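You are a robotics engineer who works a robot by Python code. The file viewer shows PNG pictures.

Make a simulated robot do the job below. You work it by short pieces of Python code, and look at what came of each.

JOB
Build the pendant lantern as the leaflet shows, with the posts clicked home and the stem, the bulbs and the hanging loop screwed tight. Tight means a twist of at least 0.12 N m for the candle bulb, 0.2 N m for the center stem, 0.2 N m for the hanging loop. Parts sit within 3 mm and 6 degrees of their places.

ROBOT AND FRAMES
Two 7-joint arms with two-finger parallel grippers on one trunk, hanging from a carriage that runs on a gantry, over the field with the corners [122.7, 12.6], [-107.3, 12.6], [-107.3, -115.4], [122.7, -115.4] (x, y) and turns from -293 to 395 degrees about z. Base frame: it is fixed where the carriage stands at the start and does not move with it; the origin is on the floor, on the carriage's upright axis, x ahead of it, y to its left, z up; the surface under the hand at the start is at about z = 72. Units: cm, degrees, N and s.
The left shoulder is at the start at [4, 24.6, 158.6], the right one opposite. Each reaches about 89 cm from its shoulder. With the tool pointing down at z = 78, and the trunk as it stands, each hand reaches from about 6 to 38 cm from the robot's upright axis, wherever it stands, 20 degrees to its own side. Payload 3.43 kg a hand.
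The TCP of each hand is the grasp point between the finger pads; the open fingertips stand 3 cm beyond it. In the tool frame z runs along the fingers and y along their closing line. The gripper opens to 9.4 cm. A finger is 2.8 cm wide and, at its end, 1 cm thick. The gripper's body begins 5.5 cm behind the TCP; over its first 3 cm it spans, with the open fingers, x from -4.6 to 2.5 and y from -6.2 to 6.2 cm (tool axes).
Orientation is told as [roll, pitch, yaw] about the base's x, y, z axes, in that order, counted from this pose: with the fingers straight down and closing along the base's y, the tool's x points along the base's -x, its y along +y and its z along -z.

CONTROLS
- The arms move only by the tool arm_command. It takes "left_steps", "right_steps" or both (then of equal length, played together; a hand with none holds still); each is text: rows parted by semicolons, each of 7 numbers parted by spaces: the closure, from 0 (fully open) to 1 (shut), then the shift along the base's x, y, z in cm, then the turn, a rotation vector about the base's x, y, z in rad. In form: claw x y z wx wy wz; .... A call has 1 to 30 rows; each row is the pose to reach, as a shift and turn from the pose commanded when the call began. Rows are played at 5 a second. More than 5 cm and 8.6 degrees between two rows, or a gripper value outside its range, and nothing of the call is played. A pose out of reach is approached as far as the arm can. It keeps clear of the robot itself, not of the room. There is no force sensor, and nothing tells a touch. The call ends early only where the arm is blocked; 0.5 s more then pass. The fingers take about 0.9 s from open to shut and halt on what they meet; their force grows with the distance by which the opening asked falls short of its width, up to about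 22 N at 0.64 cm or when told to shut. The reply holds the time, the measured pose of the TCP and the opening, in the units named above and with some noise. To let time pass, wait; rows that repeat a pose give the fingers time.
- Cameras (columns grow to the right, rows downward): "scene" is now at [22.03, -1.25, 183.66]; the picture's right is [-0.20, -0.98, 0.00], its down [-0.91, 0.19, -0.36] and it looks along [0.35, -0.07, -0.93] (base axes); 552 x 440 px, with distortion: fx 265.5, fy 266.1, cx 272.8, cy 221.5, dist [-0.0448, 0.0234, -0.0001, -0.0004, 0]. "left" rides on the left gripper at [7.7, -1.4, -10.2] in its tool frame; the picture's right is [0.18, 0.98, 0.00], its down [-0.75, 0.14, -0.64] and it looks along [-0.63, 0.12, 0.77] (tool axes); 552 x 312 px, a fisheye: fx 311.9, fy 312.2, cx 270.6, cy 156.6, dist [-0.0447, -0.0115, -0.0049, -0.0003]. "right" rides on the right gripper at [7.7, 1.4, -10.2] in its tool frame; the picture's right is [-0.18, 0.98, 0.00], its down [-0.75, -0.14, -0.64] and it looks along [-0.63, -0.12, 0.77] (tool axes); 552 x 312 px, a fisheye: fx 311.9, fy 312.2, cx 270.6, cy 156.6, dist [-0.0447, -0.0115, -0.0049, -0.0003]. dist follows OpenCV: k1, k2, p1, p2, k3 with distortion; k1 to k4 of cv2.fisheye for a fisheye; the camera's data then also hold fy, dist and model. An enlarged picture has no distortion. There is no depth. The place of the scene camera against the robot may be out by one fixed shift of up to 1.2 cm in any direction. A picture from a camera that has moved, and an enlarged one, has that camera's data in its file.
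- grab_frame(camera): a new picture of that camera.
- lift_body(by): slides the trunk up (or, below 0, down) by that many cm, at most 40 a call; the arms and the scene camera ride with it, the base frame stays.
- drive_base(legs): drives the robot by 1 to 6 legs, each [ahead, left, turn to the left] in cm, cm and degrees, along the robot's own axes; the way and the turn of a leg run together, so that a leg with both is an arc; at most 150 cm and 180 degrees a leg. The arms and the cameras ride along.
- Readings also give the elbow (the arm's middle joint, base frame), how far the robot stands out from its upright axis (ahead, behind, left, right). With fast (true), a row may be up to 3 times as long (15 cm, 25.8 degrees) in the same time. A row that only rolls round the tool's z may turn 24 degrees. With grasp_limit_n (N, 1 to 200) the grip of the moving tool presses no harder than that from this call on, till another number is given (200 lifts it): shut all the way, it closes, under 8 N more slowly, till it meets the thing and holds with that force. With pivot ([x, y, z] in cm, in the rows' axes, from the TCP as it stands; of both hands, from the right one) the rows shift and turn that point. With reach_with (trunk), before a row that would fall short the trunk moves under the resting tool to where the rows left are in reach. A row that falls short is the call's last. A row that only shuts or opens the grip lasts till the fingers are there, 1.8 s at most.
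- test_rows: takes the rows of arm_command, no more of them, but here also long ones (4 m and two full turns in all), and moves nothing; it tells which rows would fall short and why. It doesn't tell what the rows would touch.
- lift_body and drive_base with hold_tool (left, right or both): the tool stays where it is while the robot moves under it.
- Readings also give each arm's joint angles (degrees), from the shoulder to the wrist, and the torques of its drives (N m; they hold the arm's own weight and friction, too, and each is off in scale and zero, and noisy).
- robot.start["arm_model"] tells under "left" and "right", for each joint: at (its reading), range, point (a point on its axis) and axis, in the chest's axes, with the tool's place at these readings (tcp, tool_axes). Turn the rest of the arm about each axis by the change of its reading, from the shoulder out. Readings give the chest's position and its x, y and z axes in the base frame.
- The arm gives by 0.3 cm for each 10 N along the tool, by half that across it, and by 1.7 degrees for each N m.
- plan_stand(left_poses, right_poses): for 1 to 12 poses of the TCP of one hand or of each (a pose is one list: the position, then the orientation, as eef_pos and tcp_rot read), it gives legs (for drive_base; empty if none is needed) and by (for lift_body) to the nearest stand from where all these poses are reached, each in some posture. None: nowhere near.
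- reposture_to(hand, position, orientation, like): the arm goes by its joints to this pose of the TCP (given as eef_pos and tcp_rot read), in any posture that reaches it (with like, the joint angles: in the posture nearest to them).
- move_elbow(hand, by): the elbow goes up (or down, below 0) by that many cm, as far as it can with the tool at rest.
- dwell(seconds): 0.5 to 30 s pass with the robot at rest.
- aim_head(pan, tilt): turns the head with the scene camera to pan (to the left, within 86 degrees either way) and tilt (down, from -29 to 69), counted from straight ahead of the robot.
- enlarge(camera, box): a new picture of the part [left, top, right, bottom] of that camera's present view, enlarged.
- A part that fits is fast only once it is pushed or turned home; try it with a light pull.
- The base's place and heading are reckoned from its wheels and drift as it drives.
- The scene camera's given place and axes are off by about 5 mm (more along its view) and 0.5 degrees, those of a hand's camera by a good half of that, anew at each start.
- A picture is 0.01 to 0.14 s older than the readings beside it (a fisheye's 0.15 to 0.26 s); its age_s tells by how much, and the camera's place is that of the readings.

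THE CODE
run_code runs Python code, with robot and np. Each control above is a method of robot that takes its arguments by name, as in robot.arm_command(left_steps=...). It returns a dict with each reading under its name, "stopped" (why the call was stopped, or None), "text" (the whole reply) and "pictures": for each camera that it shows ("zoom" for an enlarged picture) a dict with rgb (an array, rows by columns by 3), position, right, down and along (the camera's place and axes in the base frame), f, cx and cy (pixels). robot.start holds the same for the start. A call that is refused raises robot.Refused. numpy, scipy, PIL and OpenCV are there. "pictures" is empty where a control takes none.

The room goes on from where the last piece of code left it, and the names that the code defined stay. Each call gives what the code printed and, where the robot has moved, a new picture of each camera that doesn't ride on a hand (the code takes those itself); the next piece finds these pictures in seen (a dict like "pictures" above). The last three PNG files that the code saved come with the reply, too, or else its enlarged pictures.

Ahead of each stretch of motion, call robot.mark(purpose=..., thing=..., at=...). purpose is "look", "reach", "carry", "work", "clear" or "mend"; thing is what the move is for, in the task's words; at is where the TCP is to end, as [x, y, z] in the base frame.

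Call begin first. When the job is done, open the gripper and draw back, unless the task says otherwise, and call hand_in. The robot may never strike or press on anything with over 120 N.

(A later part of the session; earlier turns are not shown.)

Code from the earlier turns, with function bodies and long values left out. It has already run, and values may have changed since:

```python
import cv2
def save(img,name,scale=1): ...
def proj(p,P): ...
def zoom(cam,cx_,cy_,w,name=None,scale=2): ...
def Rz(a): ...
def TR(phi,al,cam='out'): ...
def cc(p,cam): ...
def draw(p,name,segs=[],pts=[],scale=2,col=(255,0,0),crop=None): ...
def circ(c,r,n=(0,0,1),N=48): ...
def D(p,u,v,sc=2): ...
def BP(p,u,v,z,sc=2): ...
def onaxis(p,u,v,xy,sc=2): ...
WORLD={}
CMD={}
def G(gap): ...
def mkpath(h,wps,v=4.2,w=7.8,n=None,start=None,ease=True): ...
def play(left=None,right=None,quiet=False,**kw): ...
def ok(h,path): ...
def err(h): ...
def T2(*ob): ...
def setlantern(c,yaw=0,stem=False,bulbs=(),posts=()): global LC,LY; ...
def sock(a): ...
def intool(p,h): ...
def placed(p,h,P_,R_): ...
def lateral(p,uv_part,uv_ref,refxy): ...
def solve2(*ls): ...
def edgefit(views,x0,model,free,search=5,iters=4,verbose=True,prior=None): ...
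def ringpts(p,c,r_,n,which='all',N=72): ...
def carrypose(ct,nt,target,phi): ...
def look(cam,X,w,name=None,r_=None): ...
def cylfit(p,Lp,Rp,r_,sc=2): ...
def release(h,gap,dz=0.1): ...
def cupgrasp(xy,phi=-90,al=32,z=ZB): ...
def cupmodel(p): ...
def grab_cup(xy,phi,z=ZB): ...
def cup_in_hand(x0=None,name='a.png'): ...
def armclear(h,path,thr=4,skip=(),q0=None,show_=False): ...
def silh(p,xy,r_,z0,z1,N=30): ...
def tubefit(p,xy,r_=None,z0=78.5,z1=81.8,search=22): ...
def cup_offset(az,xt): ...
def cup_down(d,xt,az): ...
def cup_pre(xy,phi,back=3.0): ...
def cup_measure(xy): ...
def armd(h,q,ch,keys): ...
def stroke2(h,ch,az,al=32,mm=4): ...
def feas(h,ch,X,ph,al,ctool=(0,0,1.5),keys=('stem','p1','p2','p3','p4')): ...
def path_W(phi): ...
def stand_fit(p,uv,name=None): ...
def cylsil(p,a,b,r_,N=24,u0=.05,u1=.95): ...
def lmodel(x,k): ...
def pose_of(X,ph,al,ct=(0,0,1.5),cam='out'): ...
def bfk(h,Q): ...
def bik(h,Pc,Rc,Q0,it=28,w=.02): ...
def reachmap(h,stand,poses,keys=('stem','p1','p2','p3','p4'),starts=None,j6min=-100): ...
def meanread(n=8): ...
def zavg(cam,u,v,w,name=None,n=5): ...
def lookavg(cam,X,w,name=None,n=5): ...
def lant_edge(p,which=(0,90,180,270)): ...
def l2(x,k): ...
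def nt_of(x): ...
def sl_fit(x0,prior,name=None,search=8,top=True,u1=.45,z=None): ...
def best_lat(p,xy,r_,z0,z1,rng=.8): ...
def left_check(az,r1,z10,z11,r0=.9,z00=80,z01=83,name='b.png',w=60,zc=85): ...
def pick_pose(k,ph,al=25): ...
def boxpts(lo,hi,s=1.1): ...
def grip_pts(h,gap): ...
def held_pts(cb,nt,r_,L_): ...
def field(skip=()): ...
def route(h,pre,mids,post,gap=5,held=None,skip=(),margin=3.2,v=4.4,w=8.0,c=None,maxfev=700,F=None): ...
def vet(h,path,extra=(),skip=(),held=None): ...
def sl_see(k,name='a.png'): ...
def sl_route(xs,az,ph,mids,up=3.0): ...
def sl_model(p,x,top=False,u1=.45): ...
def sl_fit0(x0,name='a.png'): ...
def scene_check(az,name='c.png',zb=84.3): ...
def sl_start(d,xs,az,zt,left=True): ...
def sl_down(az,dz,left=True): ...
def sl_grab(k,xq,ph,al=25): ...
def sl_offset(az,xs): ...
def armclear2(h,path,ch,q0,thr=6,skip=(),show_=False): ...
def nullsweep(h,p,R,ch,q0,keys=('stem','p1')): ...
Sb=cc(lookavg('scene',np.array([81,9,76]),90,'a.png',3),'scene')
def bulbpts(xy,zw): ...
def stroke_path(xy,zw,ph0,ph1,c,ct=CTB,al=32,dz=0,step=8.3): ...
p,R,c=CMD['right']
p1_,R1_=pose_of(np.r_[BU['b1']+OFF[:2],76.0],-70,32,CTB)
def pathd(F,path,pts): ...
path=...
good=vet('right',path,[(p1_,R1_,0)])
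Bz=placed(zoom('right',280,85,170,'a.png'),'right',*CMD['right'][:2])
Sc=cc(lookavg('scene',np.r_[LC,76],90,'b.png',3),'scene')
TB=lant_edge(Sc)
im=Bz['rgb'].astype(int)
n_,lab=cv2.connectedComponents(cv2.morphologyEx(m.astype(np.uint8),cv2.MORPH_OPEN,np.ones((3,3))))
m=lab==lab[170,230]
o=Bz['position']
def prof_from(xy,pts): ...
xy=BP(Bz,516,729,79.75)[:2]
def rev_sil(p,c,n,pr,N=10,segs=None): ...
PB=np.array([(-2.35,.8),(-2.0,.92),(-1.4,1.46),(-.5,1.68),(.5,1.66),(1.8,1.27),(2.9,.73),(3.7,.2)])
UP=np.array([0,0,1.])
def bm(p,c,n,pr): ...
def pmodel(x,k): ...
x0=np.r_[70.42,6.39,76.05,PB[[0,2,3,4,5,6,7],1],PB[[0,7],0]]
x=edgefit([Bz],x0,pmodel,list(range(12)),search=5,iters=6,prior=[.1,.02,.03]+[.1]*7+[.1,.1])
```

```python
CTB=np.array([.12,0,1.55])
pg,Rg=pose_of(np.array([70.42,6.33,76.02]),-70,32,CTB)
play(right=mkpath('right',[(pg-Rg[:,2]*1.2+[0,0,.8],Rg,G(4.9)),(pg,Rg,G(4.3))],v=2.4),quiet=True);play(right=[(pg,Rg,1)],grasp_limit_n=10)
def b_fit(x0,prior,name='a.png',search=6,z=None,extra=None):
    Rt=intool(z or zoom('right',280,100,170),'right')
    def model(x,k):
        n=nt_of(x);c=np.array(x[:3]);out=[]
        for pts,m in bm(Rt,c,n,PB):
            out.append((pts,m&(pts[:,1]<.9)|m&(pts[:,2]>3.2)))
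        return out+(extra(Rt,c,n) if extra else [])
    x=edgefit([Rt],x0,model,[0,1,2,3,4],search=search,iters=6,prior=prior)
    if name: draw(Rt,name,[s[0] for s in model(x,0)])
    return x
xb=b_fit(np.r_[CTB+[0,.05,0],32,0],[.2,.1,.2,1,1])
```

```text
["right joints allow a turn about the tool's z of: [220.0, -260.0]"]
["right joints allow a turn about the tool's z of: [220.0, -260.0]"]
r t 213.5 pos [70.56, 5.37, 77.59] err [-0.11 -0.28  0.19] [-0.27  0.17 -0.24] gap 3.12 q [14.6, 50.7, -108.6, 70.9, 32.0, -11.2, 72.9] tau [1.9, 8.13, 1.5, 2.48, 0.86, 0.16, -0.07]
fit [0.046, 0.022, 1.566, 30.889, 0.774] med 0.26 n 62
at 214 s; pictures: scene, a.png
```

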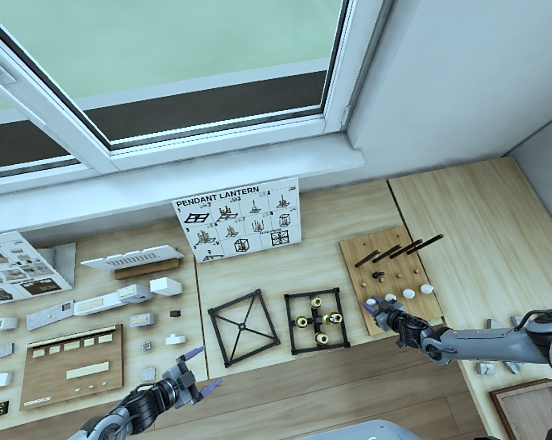

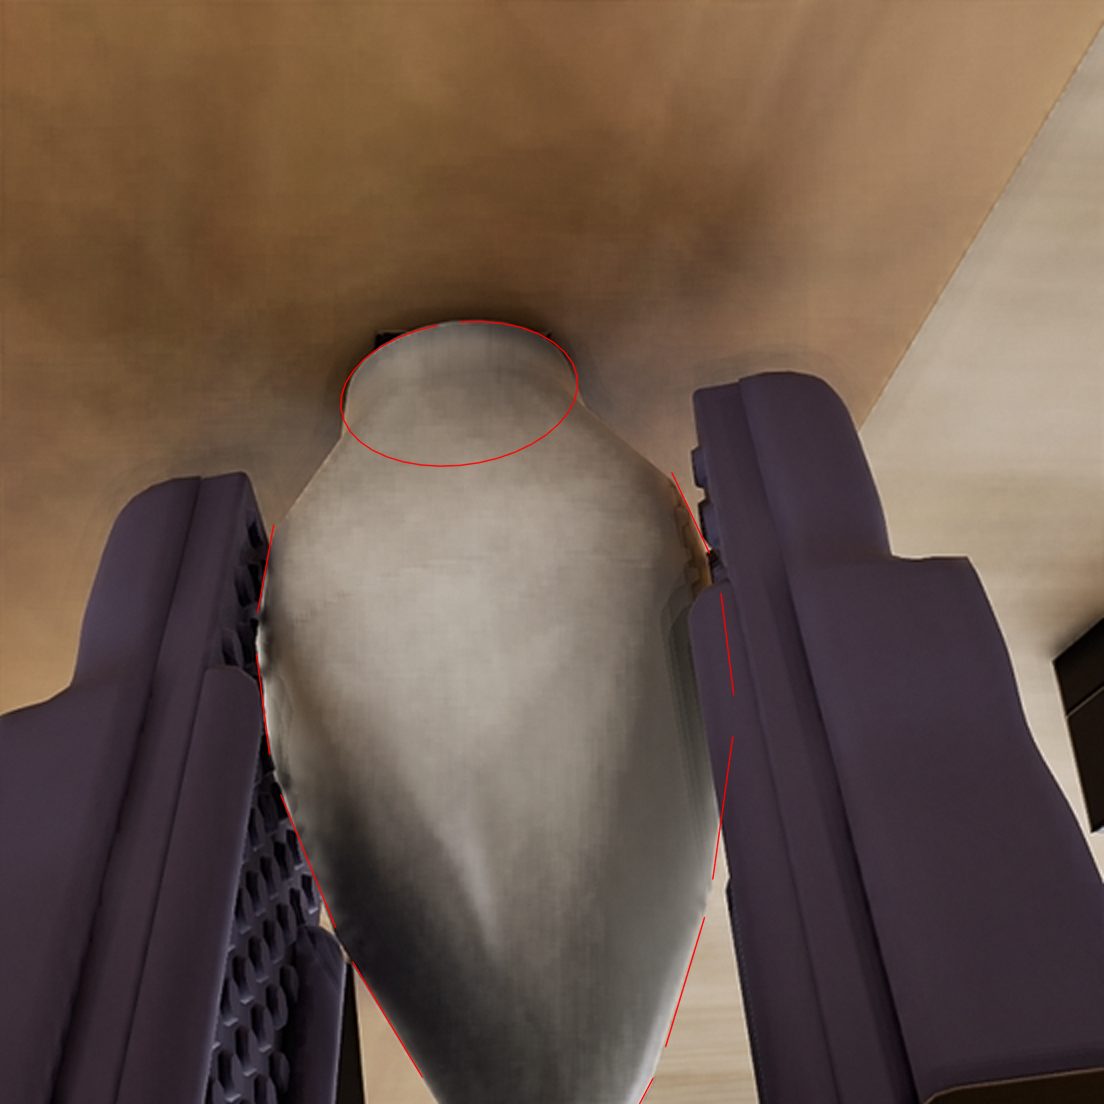

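```python
WORLD.pop('b1')
def b_held(xb): 
    n=nt_of(xb);return np.concatenate([circ(xb[:3]+n*h,r_,n,8) for h,r_ in[(-3.9,.6),(-3,.6)]+[tuple(v) for v in PB]])
def b_pose(xb,xy,zw,ph): return carrypose(xb[:3],nt_of(xb),np.r_[xy,zw],ph)
xb0=xb.copy();xb[3]=31.5;xb[4]=.3
TUBE={az:TB[az]+np.array([.05,.4]) for az in TB}
p,R,c=CMD['right'];pe,Re=b_pose(xb,TUBE[0],88.2,72)
path=route('right',[(p+[0,0,1.2],R,1),(p+[0,0,3],R,1)],[(67,4,86,-30,32),(61,5,90,25,32)],[(pe+[0,0,1.2],Re,1),(pe,Re,1)],gap=3.2,held=b_held(xb))
good=vet('right',[(a,b,G(3.2)) for a,b,_ in path],stroke_path(TUBE[0],86,72,-83,1)[::2]);assert good
robot.mark(purpose='carry',thing='candle bulb',at=list(pe+[0,0,-1.5]))
play(right=path)
Bz=zoom('right',280,90,150,'a.png')
Lz=cc(look('left',np.r_[sock(0),86],60,'b.png'),'left')
Sz=cc(look('scene',np.r_[sock(0),86],30,'c.png'),'scene')
```

```text
mids [[64.8, 5.4, 86.0, -22.8, 31.5], [59.4, 5.2, 92.1, 25.6, 31.6]] short 0.0
21 rows {'b2': (2.21, 'f2', 0), 'board': (2.34, 't2', 0), 'stem': (1.84, 'f2', 20)} ({}, [58.0, 37.0, -122.0, 90.0, -50.0, 4.0, -21.0], 0.0) 
every row is in reach
["right joints allow a turn about the tool's z of: [210.0, -160.0]"]
r t 218.2 pos [55.54, 4.84, 89.66] err [-0.2  -0.33  0.1 ] [-0.06 -0.49 -0.23] gap 3.12 q [59.2, 35.9, -125.2, 90.8, -47.4, 3.9, -19.5] tau [8.55, 2.01, 4.58, 3.92, -0.17, 0.4, -0.13]
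at 218 s; pictures: scene, a.png, b.png, c.png
```

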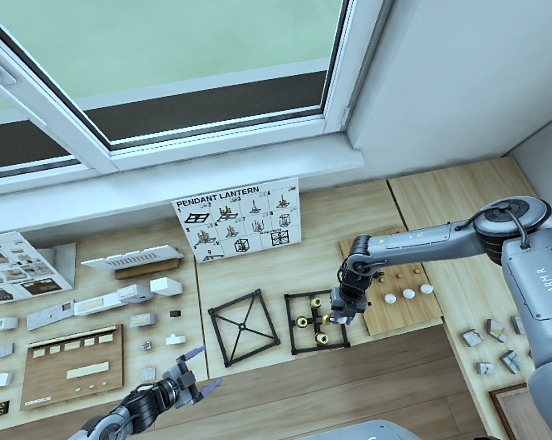

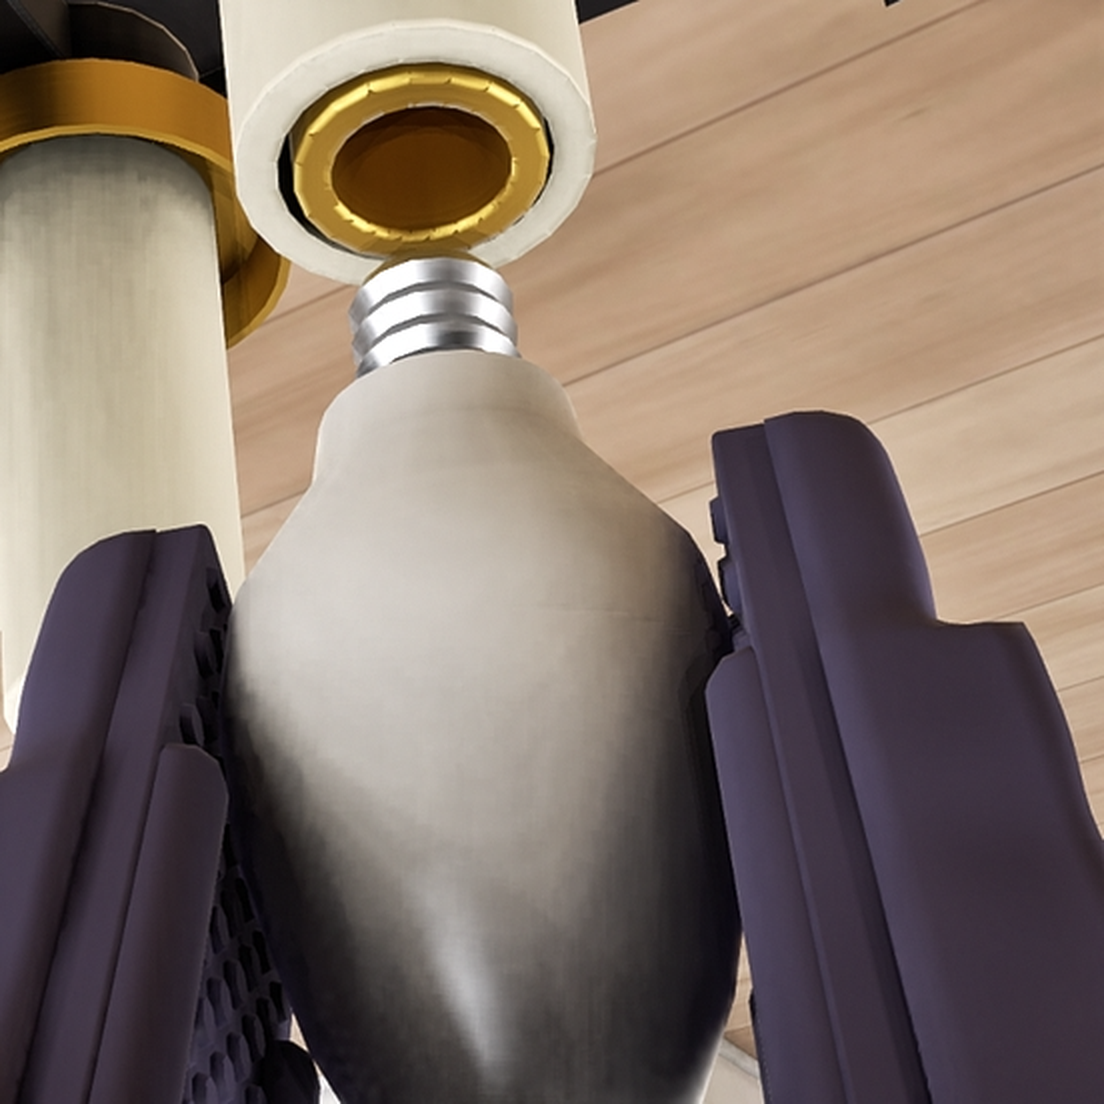

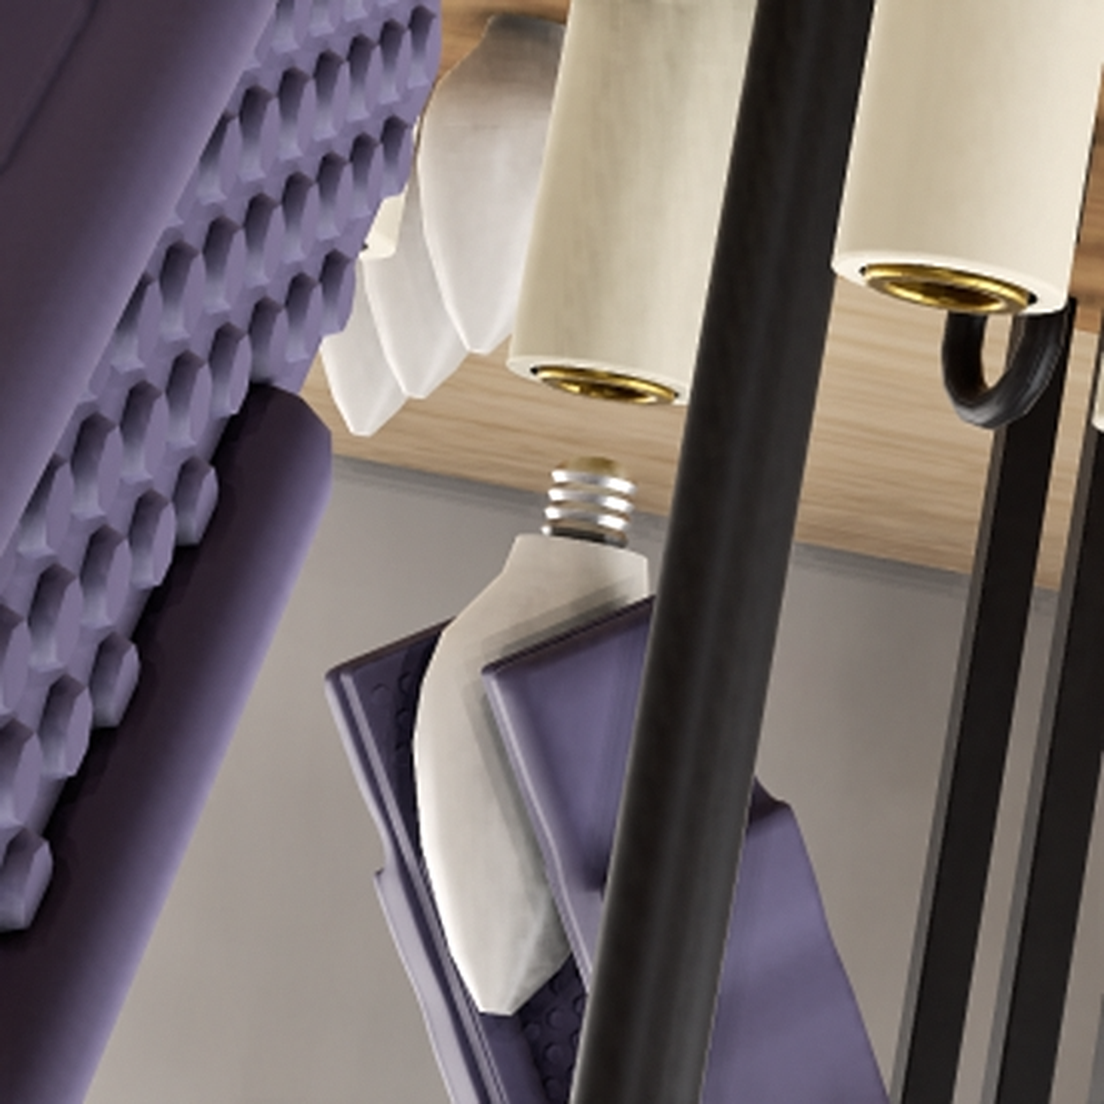

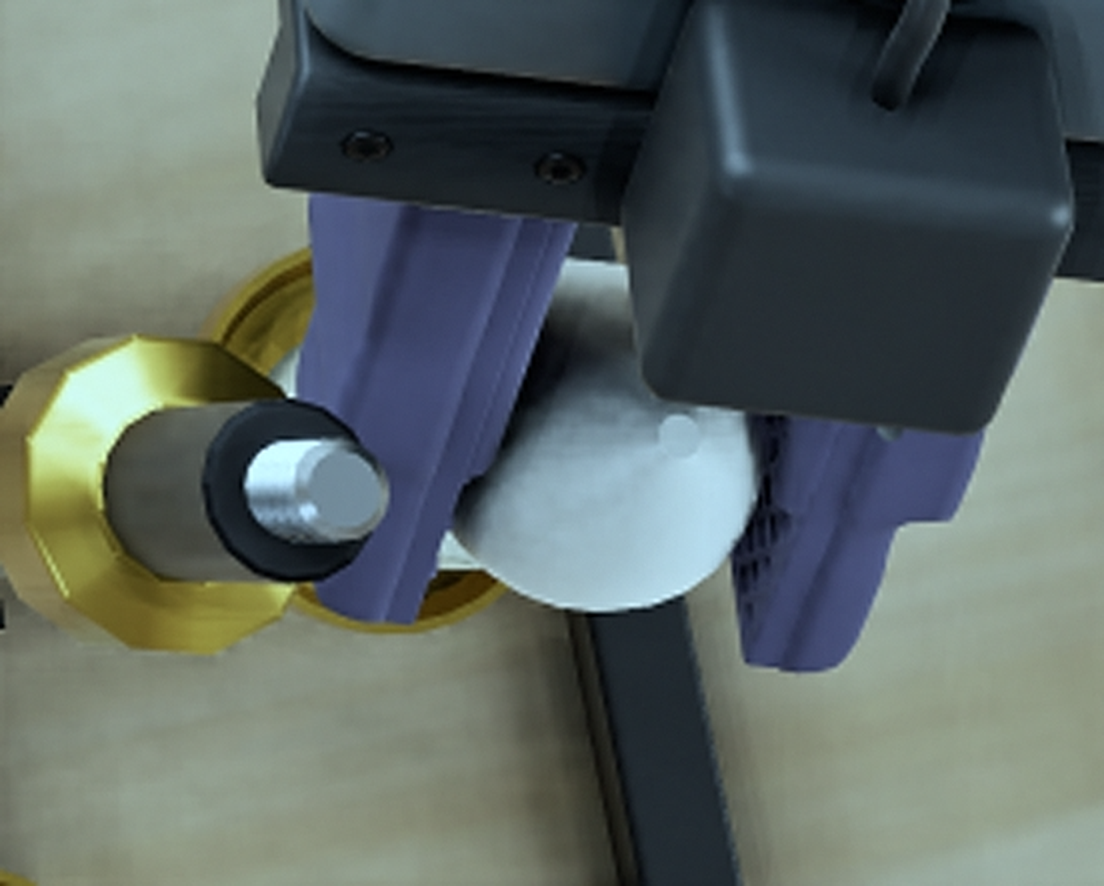

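```python
p,R,c=CMD['right'];Ra=placed(Bz,'right',p,R)
def bore_fit(Ra,xy,search=25):
    best=(-1,);g=cv2.GaussianBlur(Ra['rgb'].astype(np.float32),(0,0),1.2);gm=np.sqrt(np.sqrt((cv2.Sobel(g,cv2.CV_32F,1,0)**2+cv2.Sobel(g,cv2.CV_32F,0,1)**2).sum(2)))
    def model(x,k): return [ringpts(Ra,np.array(x[:3]),RB,UP,'all',48)]+[ringpts(Ra,np.array(x[:3])-[0,0,.14],.885,UP,'near',48)]+silh(Ra,x[:2],1.27,x[2]-2,x[2]-.4,10)
    for dx in np.arange(-.6,.61,.04):
        for dy in np.arange(-.6,.61,.04):
            x=np.r_[xy+[dx,dy],83.5];sc=0
            for pts,m in model(x,0)[:2]:
                uv=proj(Ra,pts[m]).astype(np.float32);sc+=cv2.remap(gm,uv[None,:,0],uv[None,:,1],cv2.INTER_LINEAR).mean()
            if sc>best[0]:best=(sc,x)
    x=edgefit([Ra],best[1],lambda x,k:model(x,k)[:1],[0,1],search=2.5,iters=4);return x,model
RB=.62
xt_,mod=bore_fit(Ra,TUBE[0])
def base_extra(Rt,c,n): return [ringpts(Rt,c+n*-3.27,.56,n,'near',36)]+cylsil(Rt,c+n*-3.27,c+n*-2.6,.56,8)
xb1=b_fit(xb0,[.15,.1,.15,1.5,1.5],None,4,z=Bz)
Rt=intool(Bz,'right');cb=p+R@xb1[:3];nb=R@nt_of(xb1);print('belly',cb,'up',nb,'base',cb-nb*3.4)
draw(Ra,'a.png',[s[0] for s in mod(xt_,0)+base_extra(Ra,cb,nb)+bm(Ra,cb,nb,PB)])
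l1=lateral(Ra,(433,320),(421,167),TUBE[0]);l2_=lateral(Lz,(590,500),(607,385),sock(0));print(l1,l2_,'need',-solve2(l1,l2_))
print('left z',onaxis(Lz,607,385,sock(0)),onaxis(Lz,594,458,sock(0)),onaxis(Lz,584,543,sock(0)),onaxis(Lz,497,1012,sock(0)))
```

```text
fit [55.518, 4.35, 83.5] med 0.32 n 48
fit [0.076, 0.024, 1.576, 30.791, 0.065] med 0.47 n 47
belly [55.53  4.44 88.18] up [0.   0.01 1.  ] base [55.53  4.39 84.78]
(array([ 0.92, -0.4 ]), np.float64(-0.04295321216023079)) (array([-0.2 ,  0.98]), np.float64(0.03445433048173189)) need [ 0.03 -0.03]
left z [55.38  4.19 83.64] [55.39  4.18 84.64] [55.37  4.24 85.78] [55.39  4.16 92.02]
at 218 s; pictures: a.png
```

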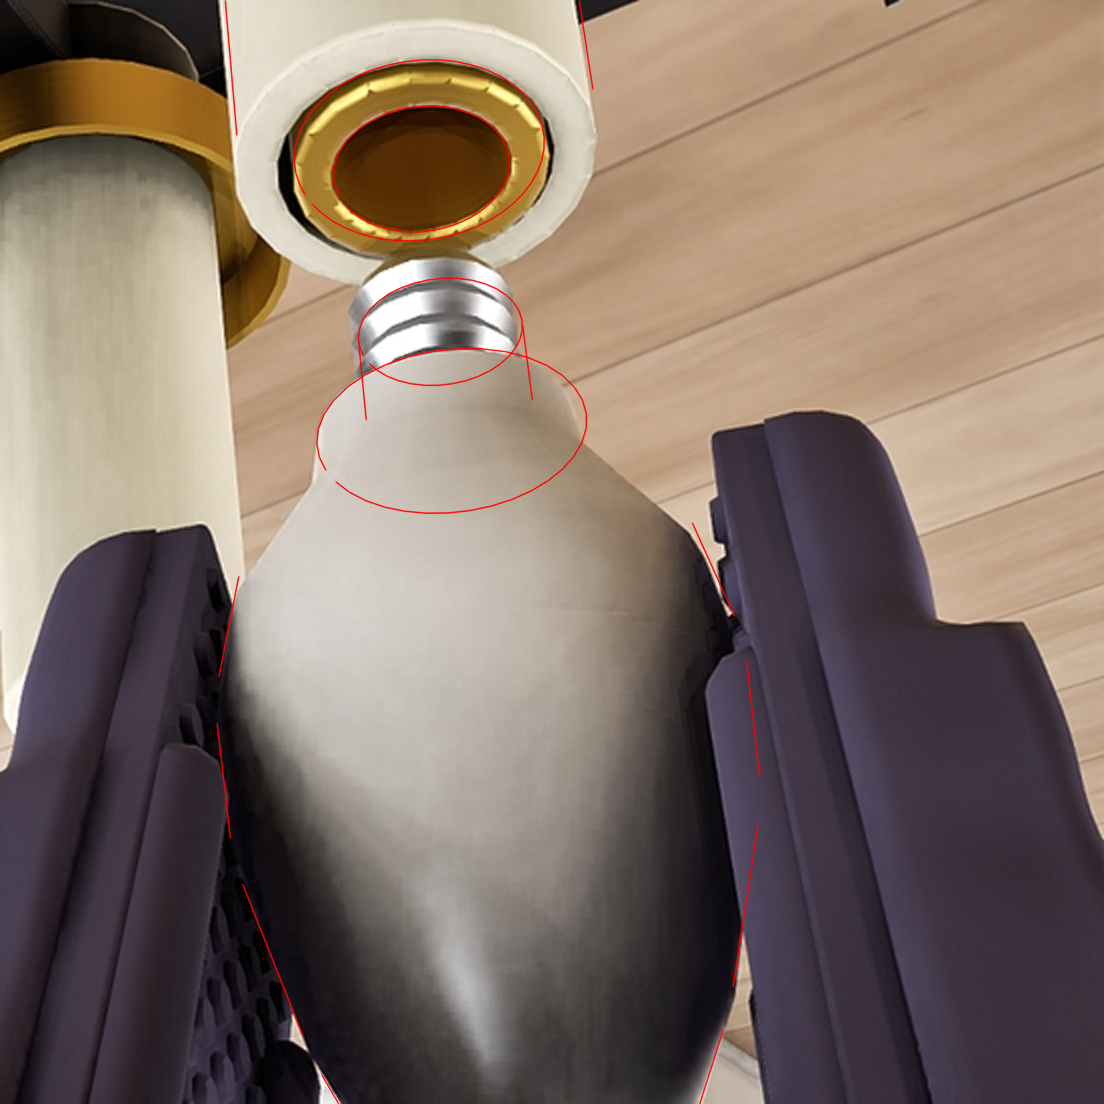

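```python
p,R,c=CMD['right'];d=np.array([.03,-.03,0]);pH=p+d
def lcrop(az=0,zc=84.3,w=52):
    return cc(look('left',np.r_[sock(az),zc],w),'left')
def strip(ims,name,box=None,scale=1):
    out=[(x['rgb'] if isinstance(x,dict) else x) for x in ims]
    if box: out=[x[box[1]:box[3],box[0]:box[2]] for x in out]
    save(np.concatenate(out,1),name,scale)
ims=[lcrop()];rs=[zoom('right',275,75,90)]
r=play(right=[(pH-[0,0,.5],R,1),(pH-[0,0,.95],R,1),(pH-[0,0,1.25],R,1),(pH-[0,0,1.5],R,1)])
ims.append(lcrop());rs.append(zoom('right',275,75,90))
strip(ims,'b.png',(140,130,420,480),2);strip(rs,'a.png')
```

```text
["right joints allow a turn about the tool's z of: [210.0, -160.0]"]
r t 219.2 pos [55.71, 4.81, 88.29] err [-0.06 -0.33  0.23] [-0.06 -0.49 -0.23] gap 3.12 q [57.6, 34.5, -125.3, 87.7, -46.5, 4.6, -20.5] tau [8.21, 1.66, 4.56, 3.4, 0.28, 0.28, -0.15]
at 219 s; pictures: scene, b.png, a.png
```

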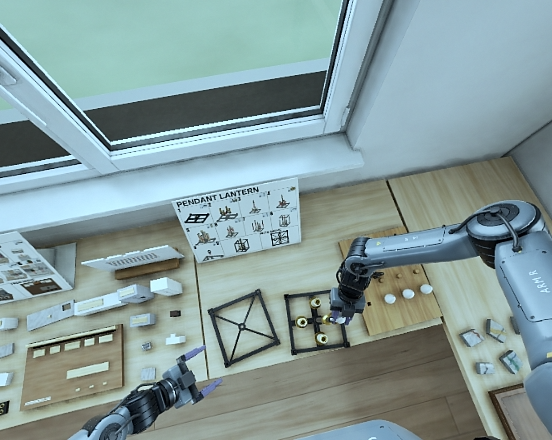

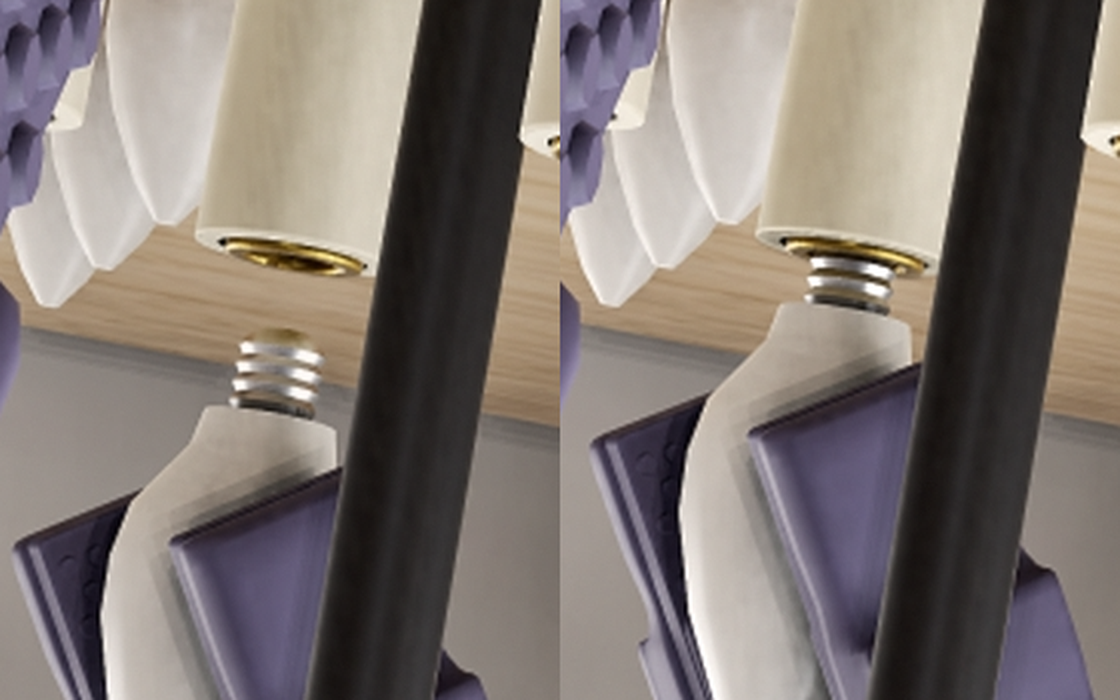

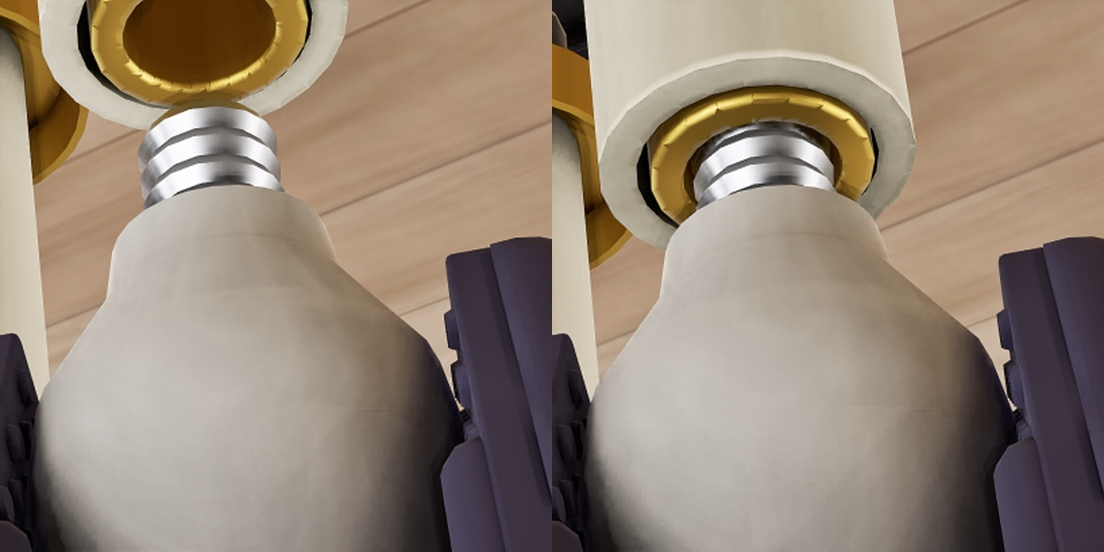

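```python
r=play(right=[(pH-[0,0,1.75],R,1)])
ims=[ims[-1],lcrop()];rs=[rs[-1],zoom('right',275,75,90)]
strip(ims,'b.png',(140,130,420,480),2);strip(rs,'a.png')
```

```text
["right joints allow a turn about the tool's z of: [210.0, -160.0]"]
r t 219.9 pos [55.72, 4.82, 88.25] err [-0.05 -0.32  0.44] [-0.1  -0.3  -0.33] gap 3.19 q [57.5, 34.4, -125.2, 87.4, -46.6, 4.9, -20.6] tau [8.05, 1.66, 4.24, 1.53, 0.65, -0.85, -0.13]
at 220 s; pictures: scene, b.png, a.png
```

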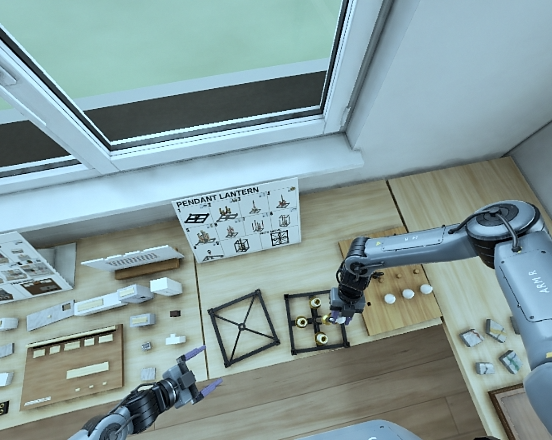

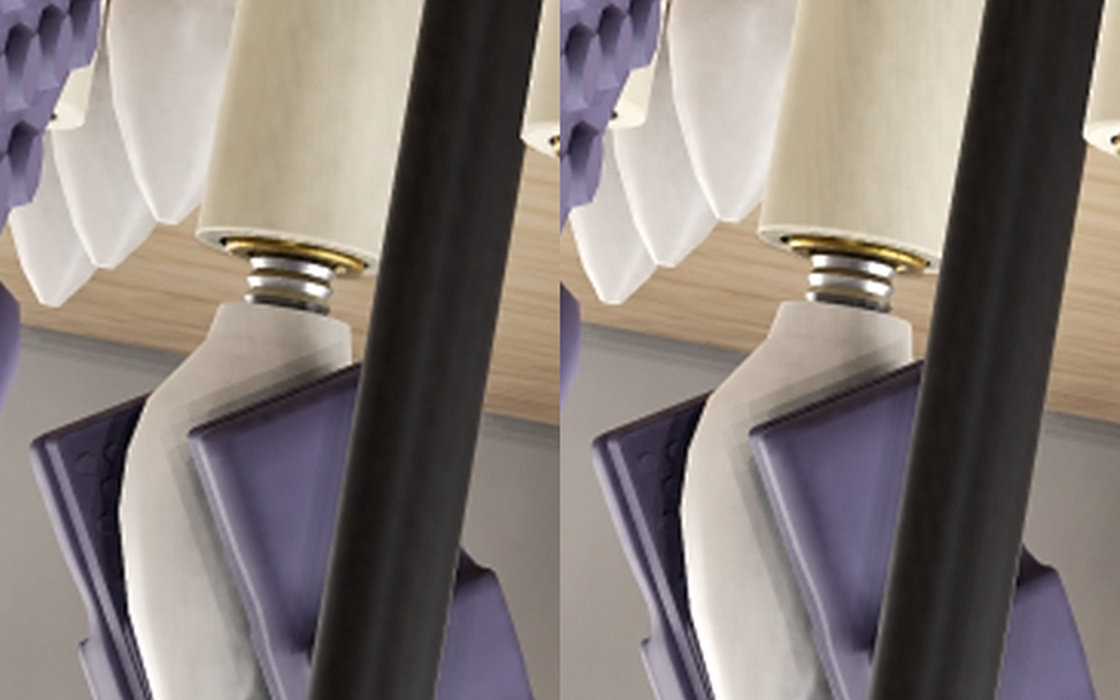

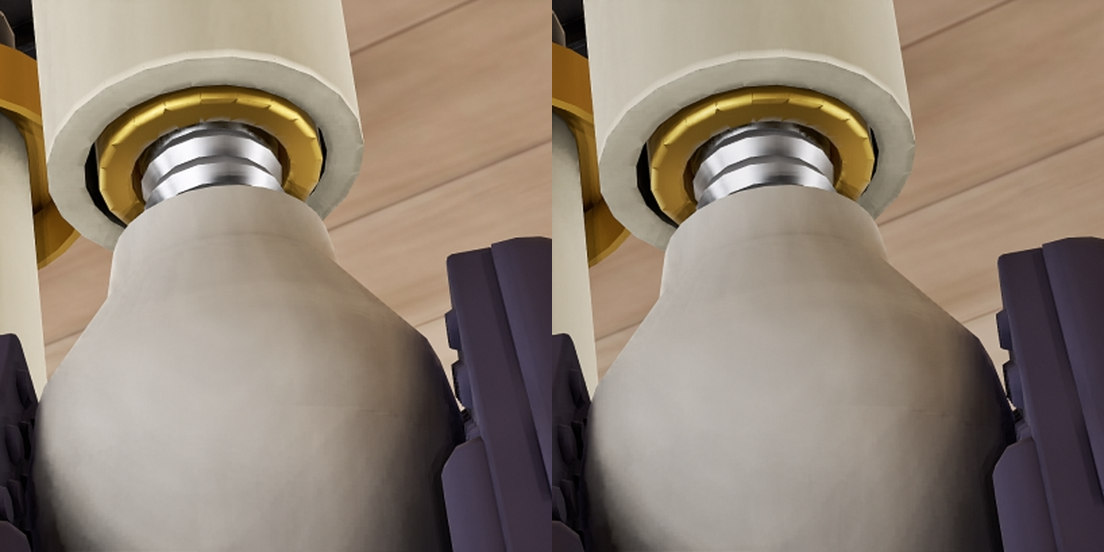

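```python
def swing(ang,dz=0,c=None,axis=None,step=8.3,start=None,dxy=(0,0),lift=0):
    p,R,c0=start or CMD['right'];c=c0 if c is None else c;ax=np.r_[axis[:2],p[2]]
    n=int(np.ceil(abs(ang)/step+.8));wt=np.ones(n)
    if n>2: wt[0]=wt[-1]=.6
    u=np.cumsum(wt)/wt.sum()
    return [(ax+Rz(ang*x)@(p-ax)+np.r_[np.array(dxy)*x,dz*x+lift],Rz(ang*x)@R,c) for x in u]
def lant_now(name=None):
    S_=cc(lookavg('scene',np.r_[LC,76],90,name,2),'scene');return S_
def corner_fit(S_,which=(0,1,2,3)):
    out={}
    for i in which:
        sx,sy=((1,1),(-1,1),(-1,-1),(1,-1))[i];c0=LC+Rz(LY)[:2,:2]@np.array([sx,sy])*9.5
        def model(x,k):
            o=[]
            for a in range(4):
                Rr=Rz(LY+90*a);o.append((np.r_[x,74.35]+np.array([[CB,t,0] for t in np.linspace(-.7,.7,8)])@Rr.T,np.ones(8,bool)))
            return o
        out[i]=edgefit([S_],c0,model,[0,1],search=3,iters=4,verbose=False)
    return out
CB=.85
axE=(CMD['right'][0]+CMD['right'][1]@xb1[:3])[:2];print(axE)
p,R,c=CMD['right'];st=(pH-[0,0,1.58],R,1)
pa=[st]+swing(-154,-.11,axis=axE,start=st)
good=vet('right',[(a,b,G(3.2)) for a,b,_ in pa],skip=('tE','slE'));assert good
robot.mark(purpose='work',thing='candle bulb',at=list(pa[-1][0]))
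L0=lcrop();r=play(right=pa)
ims=[L0,lcrop()];rs=[rs[-1],zoom('right',275,75,90)]
strip(ims,'b.png',(140,130,420,480),2);strip(rs,'a.png')
```

```text
[55.56  4.41]
21 rows {'stem': (1.56, 'body', 20)} ({}, [-2.0, 50.0, -87.0, 103.0, 41.0, -38.0, 49.0], 0.0) 
every row is in reach
["right joints allow a turn about the tool's z of: [180.0, -250.0]"]
r t 224.4 pos [55.44, 3.61, 88.07] err [-0.26 -0.05  0.2 ] [-0.06  0.48 -0.33] gap 3.14 q [5.9, 50.4, -98.2, 103.7, 44.2, -41.0, 54.0] tau [-0.5, 6.34, 0.72, 5.46, 0.26, -0.49, 0.05]
at 224 s; pictures: scene, b.png, a.png
```

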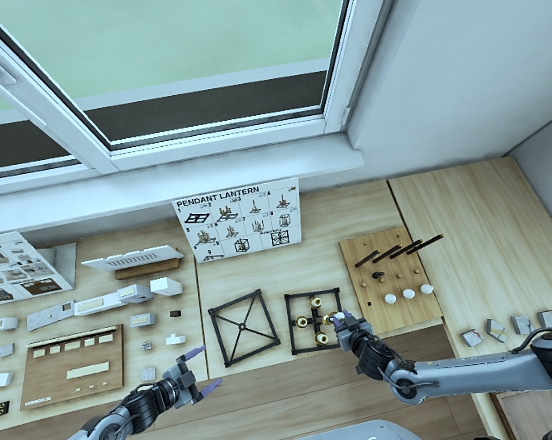

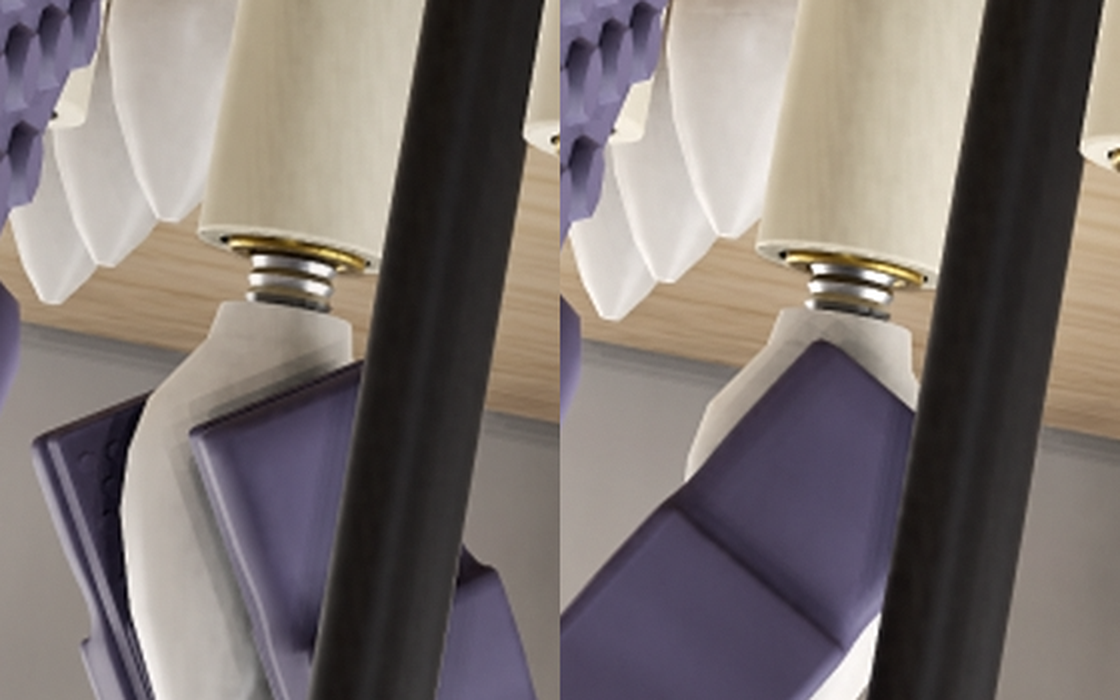

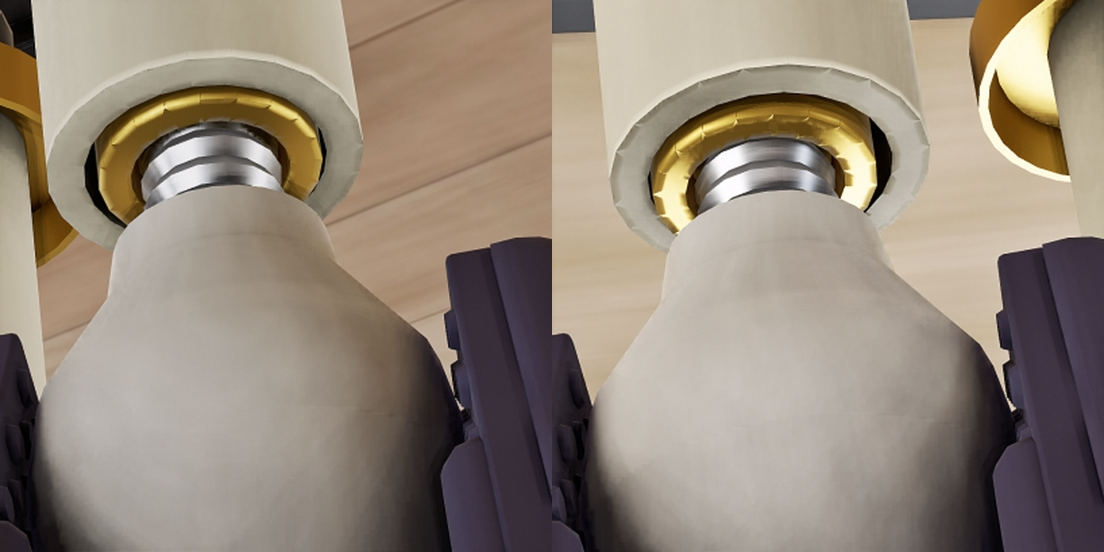

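```python
g=robot.grab_frame(camera='left')['pictures']['left']
def luv(az,zc=84.3):
    gs=[proj(cc(robot.grab_frame(camera='left')['pictures']['left'],'left'),np.r_[sock(az),zc]) for _ in range(3)];return np.mean(gs,0)
UVL={az:luv(az) for az in(0,90,180)}
def lcrop(az=0,w=52): return cc(zoom('left',*UVL[az],w),'left')
def bore_tool(z=None,x0=None):
    """the socket's mouth in tool axes, from its near half"""
    Rt=intool(z or zoom('right',275,75,90),'right');n=nt_of(np.r_[0,0,0,31.3,0]);x0=np.array(x0 if x0 is not None else xb1[:3]-n*3.1)
    e1=np.cross([0,1.,0],n);f=lambda x:x0+x[0]*e1+[0,x[1],0]+x[2]*n
    x=edgefit([Rt],[0,0,0],lambda x,k:[ringpts(Rt,f(x)-n*.14,.885,n,'near',48),ringpts(Rt,f(x),RB,n,'near',48)],[0,1,2],search=12,iters=6,prior=[.3,.3,.1],verbose=False)
    return x,Rt
za=zoom('right',275,75,90)
p,R,c=CMD['right'];r=play(right=[(p,R,G(4.5))]);zb=zoom('right',275,75,90)
sh=cv2.phaseCorrelate(cv2.cvtColor(za['rgb'],cv2.COLOR_RGB2GRAY)[20:260,40:400].astype(np.float32),cv2.cvtColor(zb['rgb'],cv2.COLOR_RGB2GRAY)[20:260,40:400].astype(np.float32));print(sh,za['f'])
strip([za,zb],'a.png')
```

```text
["right joints allow a turn about the tool's z of: [180.0, -250.0]"]
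r t 225.3 pos [55.61, 3.36, 88.02] err [-0.09 -0.3   0.15] [-0.06  0.48 -0.43] gap 4.56 q [5.7, 50.4, -98.2, 103.5, 44.3, -40.9, 54.1] tau [1.03, 5.48, 1.66, 7.43, 0.57, 0.41, -0.04]
((24.188931317832612, 26.59983493219042), 0.8120499408686602) 1811.7
at 225 s; pictures: scene, a.png
```

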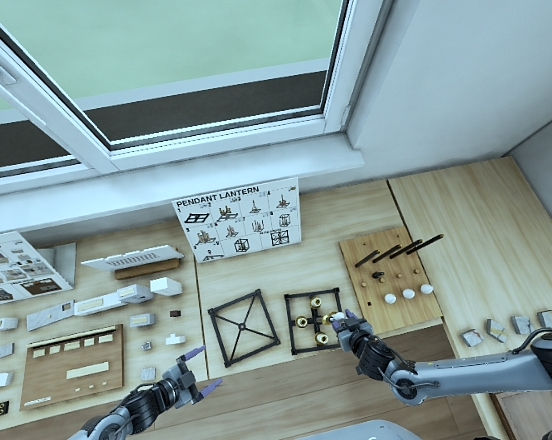

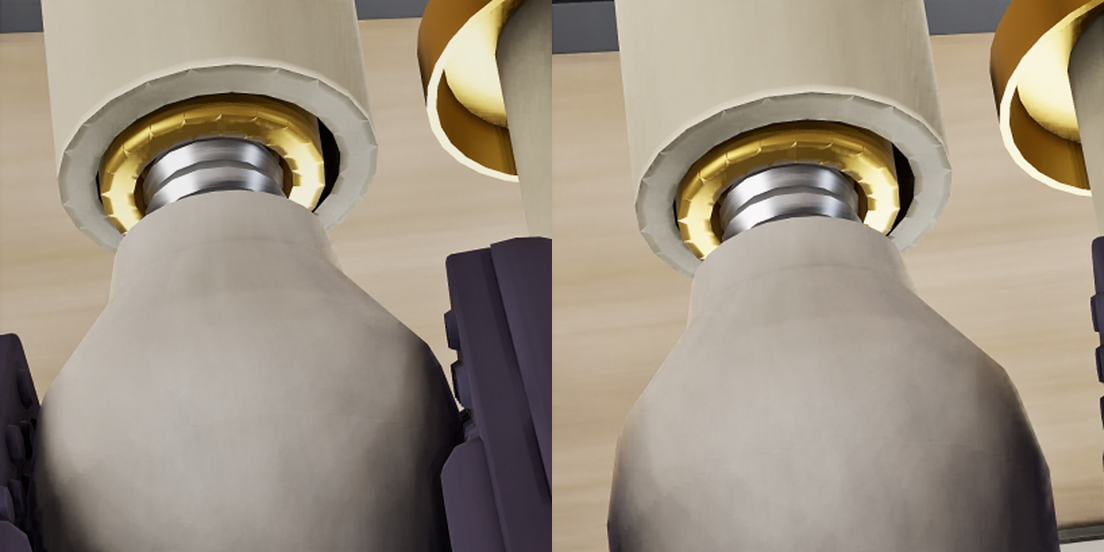

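```python
class Screw:
    def __init__(s,az,p0,R0,axis,ang,dxy=(0,0),pitch=.254): s.az=az;s.p0=np.array(p0,float);s.R0=R0;s.ax=np.array(axis[:2]);s.ang=ang;s.dxy=np.array(dxy,float);s.pitch=pitch;s.adv=0;s.a=0;s.turned=0
    def pose(s,a,adv):
        ax=np.r_[s.ax,s.p0[2]];return ax+Rz(a)@(s.p0-ax)+np.r_[s.dxy*a/s.ang,-adv],Rz(a)@s.R0
    def arc(s,a0,a1,adv0,adv1,c,step=8.4):
        n=int(np.ceil(abs(a1-a0)/step+.6));wt=np.ones(n)
        if n>2: wt[0]=wt[-1]=.7
        return [s.pose(a0+(a1-a0)*u,adv0+(adv1-adv0)*u)+(c,) for u in np.cumsum(wt)/wt.sum()]
    def back(s,a1=0,opened=False,F=10):
        p,R,c=CMD['right'];pa=([] if opened else [(p,R,G(4.5))])+s.arc(s.a,a1,s.adv,s.adv,G(4.5));pa.append(pa[-1][:2]+(1,))
        t=ok('right',pa+s.arc(a1,s.ang,s.adv,s.adv,1)[1::2]);assert 'every row' in t,t
        ac=armclear('right',pa,thr=2.2)[0];assert not ac,ac
        r=play(right=pa,quiet=True,grasp_limit_n=F);s.a=a1;return r
    def turn(s,a1=None,feed=True):
        a1=s.ang if a1 is None else a1;d=s.pitch*(s.a-a1)/360*feed;pa=s.arc(s.a,a1,s.adv,s.adv+d,1)
        ac=armclear('right',pa,thr=2.2)[0];assert not ac,ac
        r=play(right=pa,quiet=True);s.turned+=s.a-a1;s.a=a1;s.adv+=d;return r
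def tq(r): return np.round(r['right_joint torques'],2).tolist(),np.round(err('right'),2).tolist(),r['right_finger_gap'],np.round(r['right_joint angles']).astype(int).tolist()
_play=play
import io,contextlib
def play(*a,**k):
    buf=io.StringIO()
    try:
        with contextlib.redirect_stdout(buf): r=_play(*a,**k)
    finally:
        for l in buf.getvalue().split('\n'):
            if l and not(l.startswith('["right joints allow') and l.count('"')==2) and not(l.startswith('["left joints allow') and l.count('"')==2): print(l)
    return r
sE=Screw(0,pH-[0,0,1.47],CMD['right'][1],axE,-154,(-.19,.18));sE.R0=st[1];sE.a=-154;sE.adv=.11;sE.turned=154
ims=[lcrop()];rs=[]
r=sE.back(opened=True);print(tq(r));rs.append(zoom('right',275,75,90))
r=sE.turn();print(tq(r));ims.append(lcrop());rs.append(zoom('right',275,75,90))
strip(ims,'b.png',(140,130,420,480),2);strip(rs,'a.png')
```

```text
([8.75, 2.22, 4.4, 3.95, -0.26, 0.48, -0.01], [-0.17, -0.23, 0.16], 3.23, [57, 35, -124, 87, -47, 5, -21])
([0.37, 4.06, 1.68, 7.69, 0.57, 0.68, 0.02], [0.05, -0.39, 0.12], 3.23, [5, 50, -97, 104, 44, -41, 53])
at 235 s; pictures: scene, b.png, a.png
```

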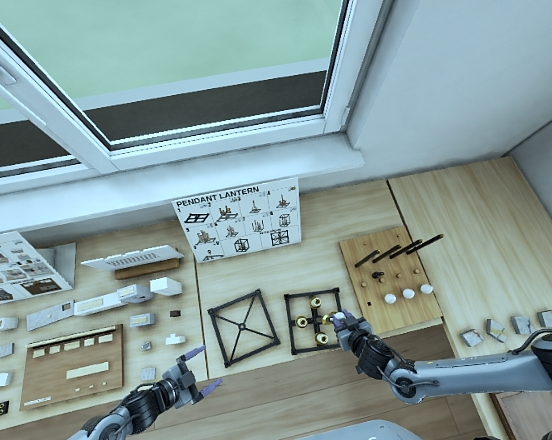

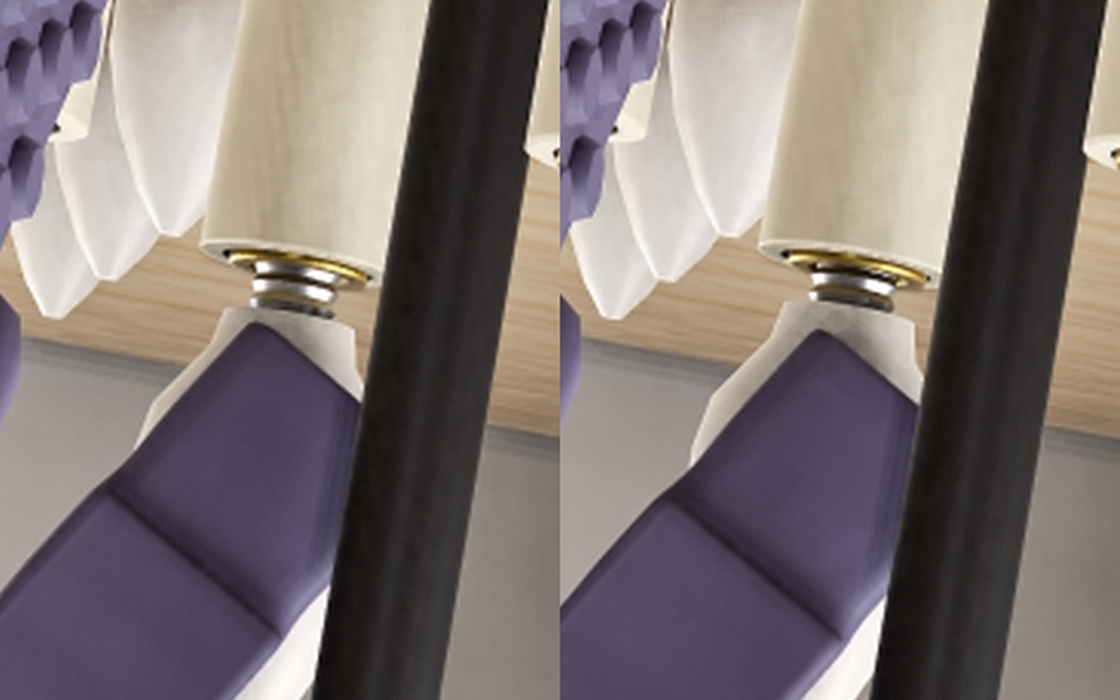

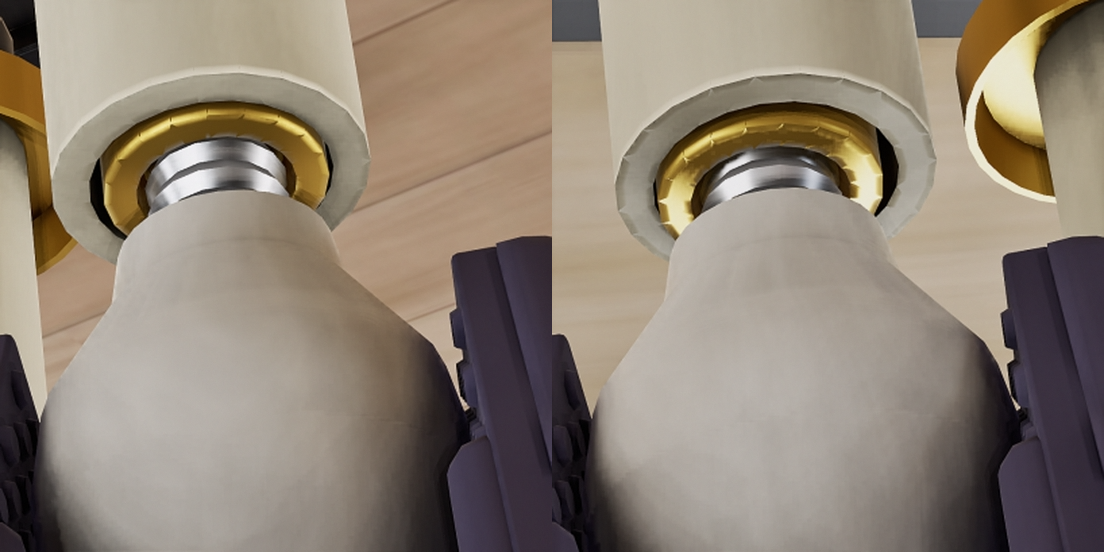

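```python
ims=[ims[-1]];rs=[rs[-1]]
for i in range(3):
    r=sE.back();r=sE.turn();print(tq(r));ims.append(lcrop());rs.append(zoom('right',275,75,90))
    if r['right_joint torques'][6]>.15:break
strip(ims,'b.png',(210,210,350,330),2);strip(rs,'a.png',(90,40,370,280))
```

```text
([0.54, 4.43, 1.84, 7.54, 0.72, 0.63, -0.03], [0.03, -0.28, 0.13], 3.19, [6, 50, -98, 103, 44, -41, 54])
([1.72, 3.68, 1.86, 7.46, 0.55, 0.71, -0.1], [0.02, -0.33, 0.12], 3.2, [4, 50, -96, 103, 44, -41, 53])
([0.52, 3.92, 1.73, 7.82, 0.54, 0.88, 0.13], [0.01, -0.38, 0.23], 3.2, [5, 50, -97, 103, 43, -41, 54])
at 266 s; pictures: scene, b.png, a.png
```

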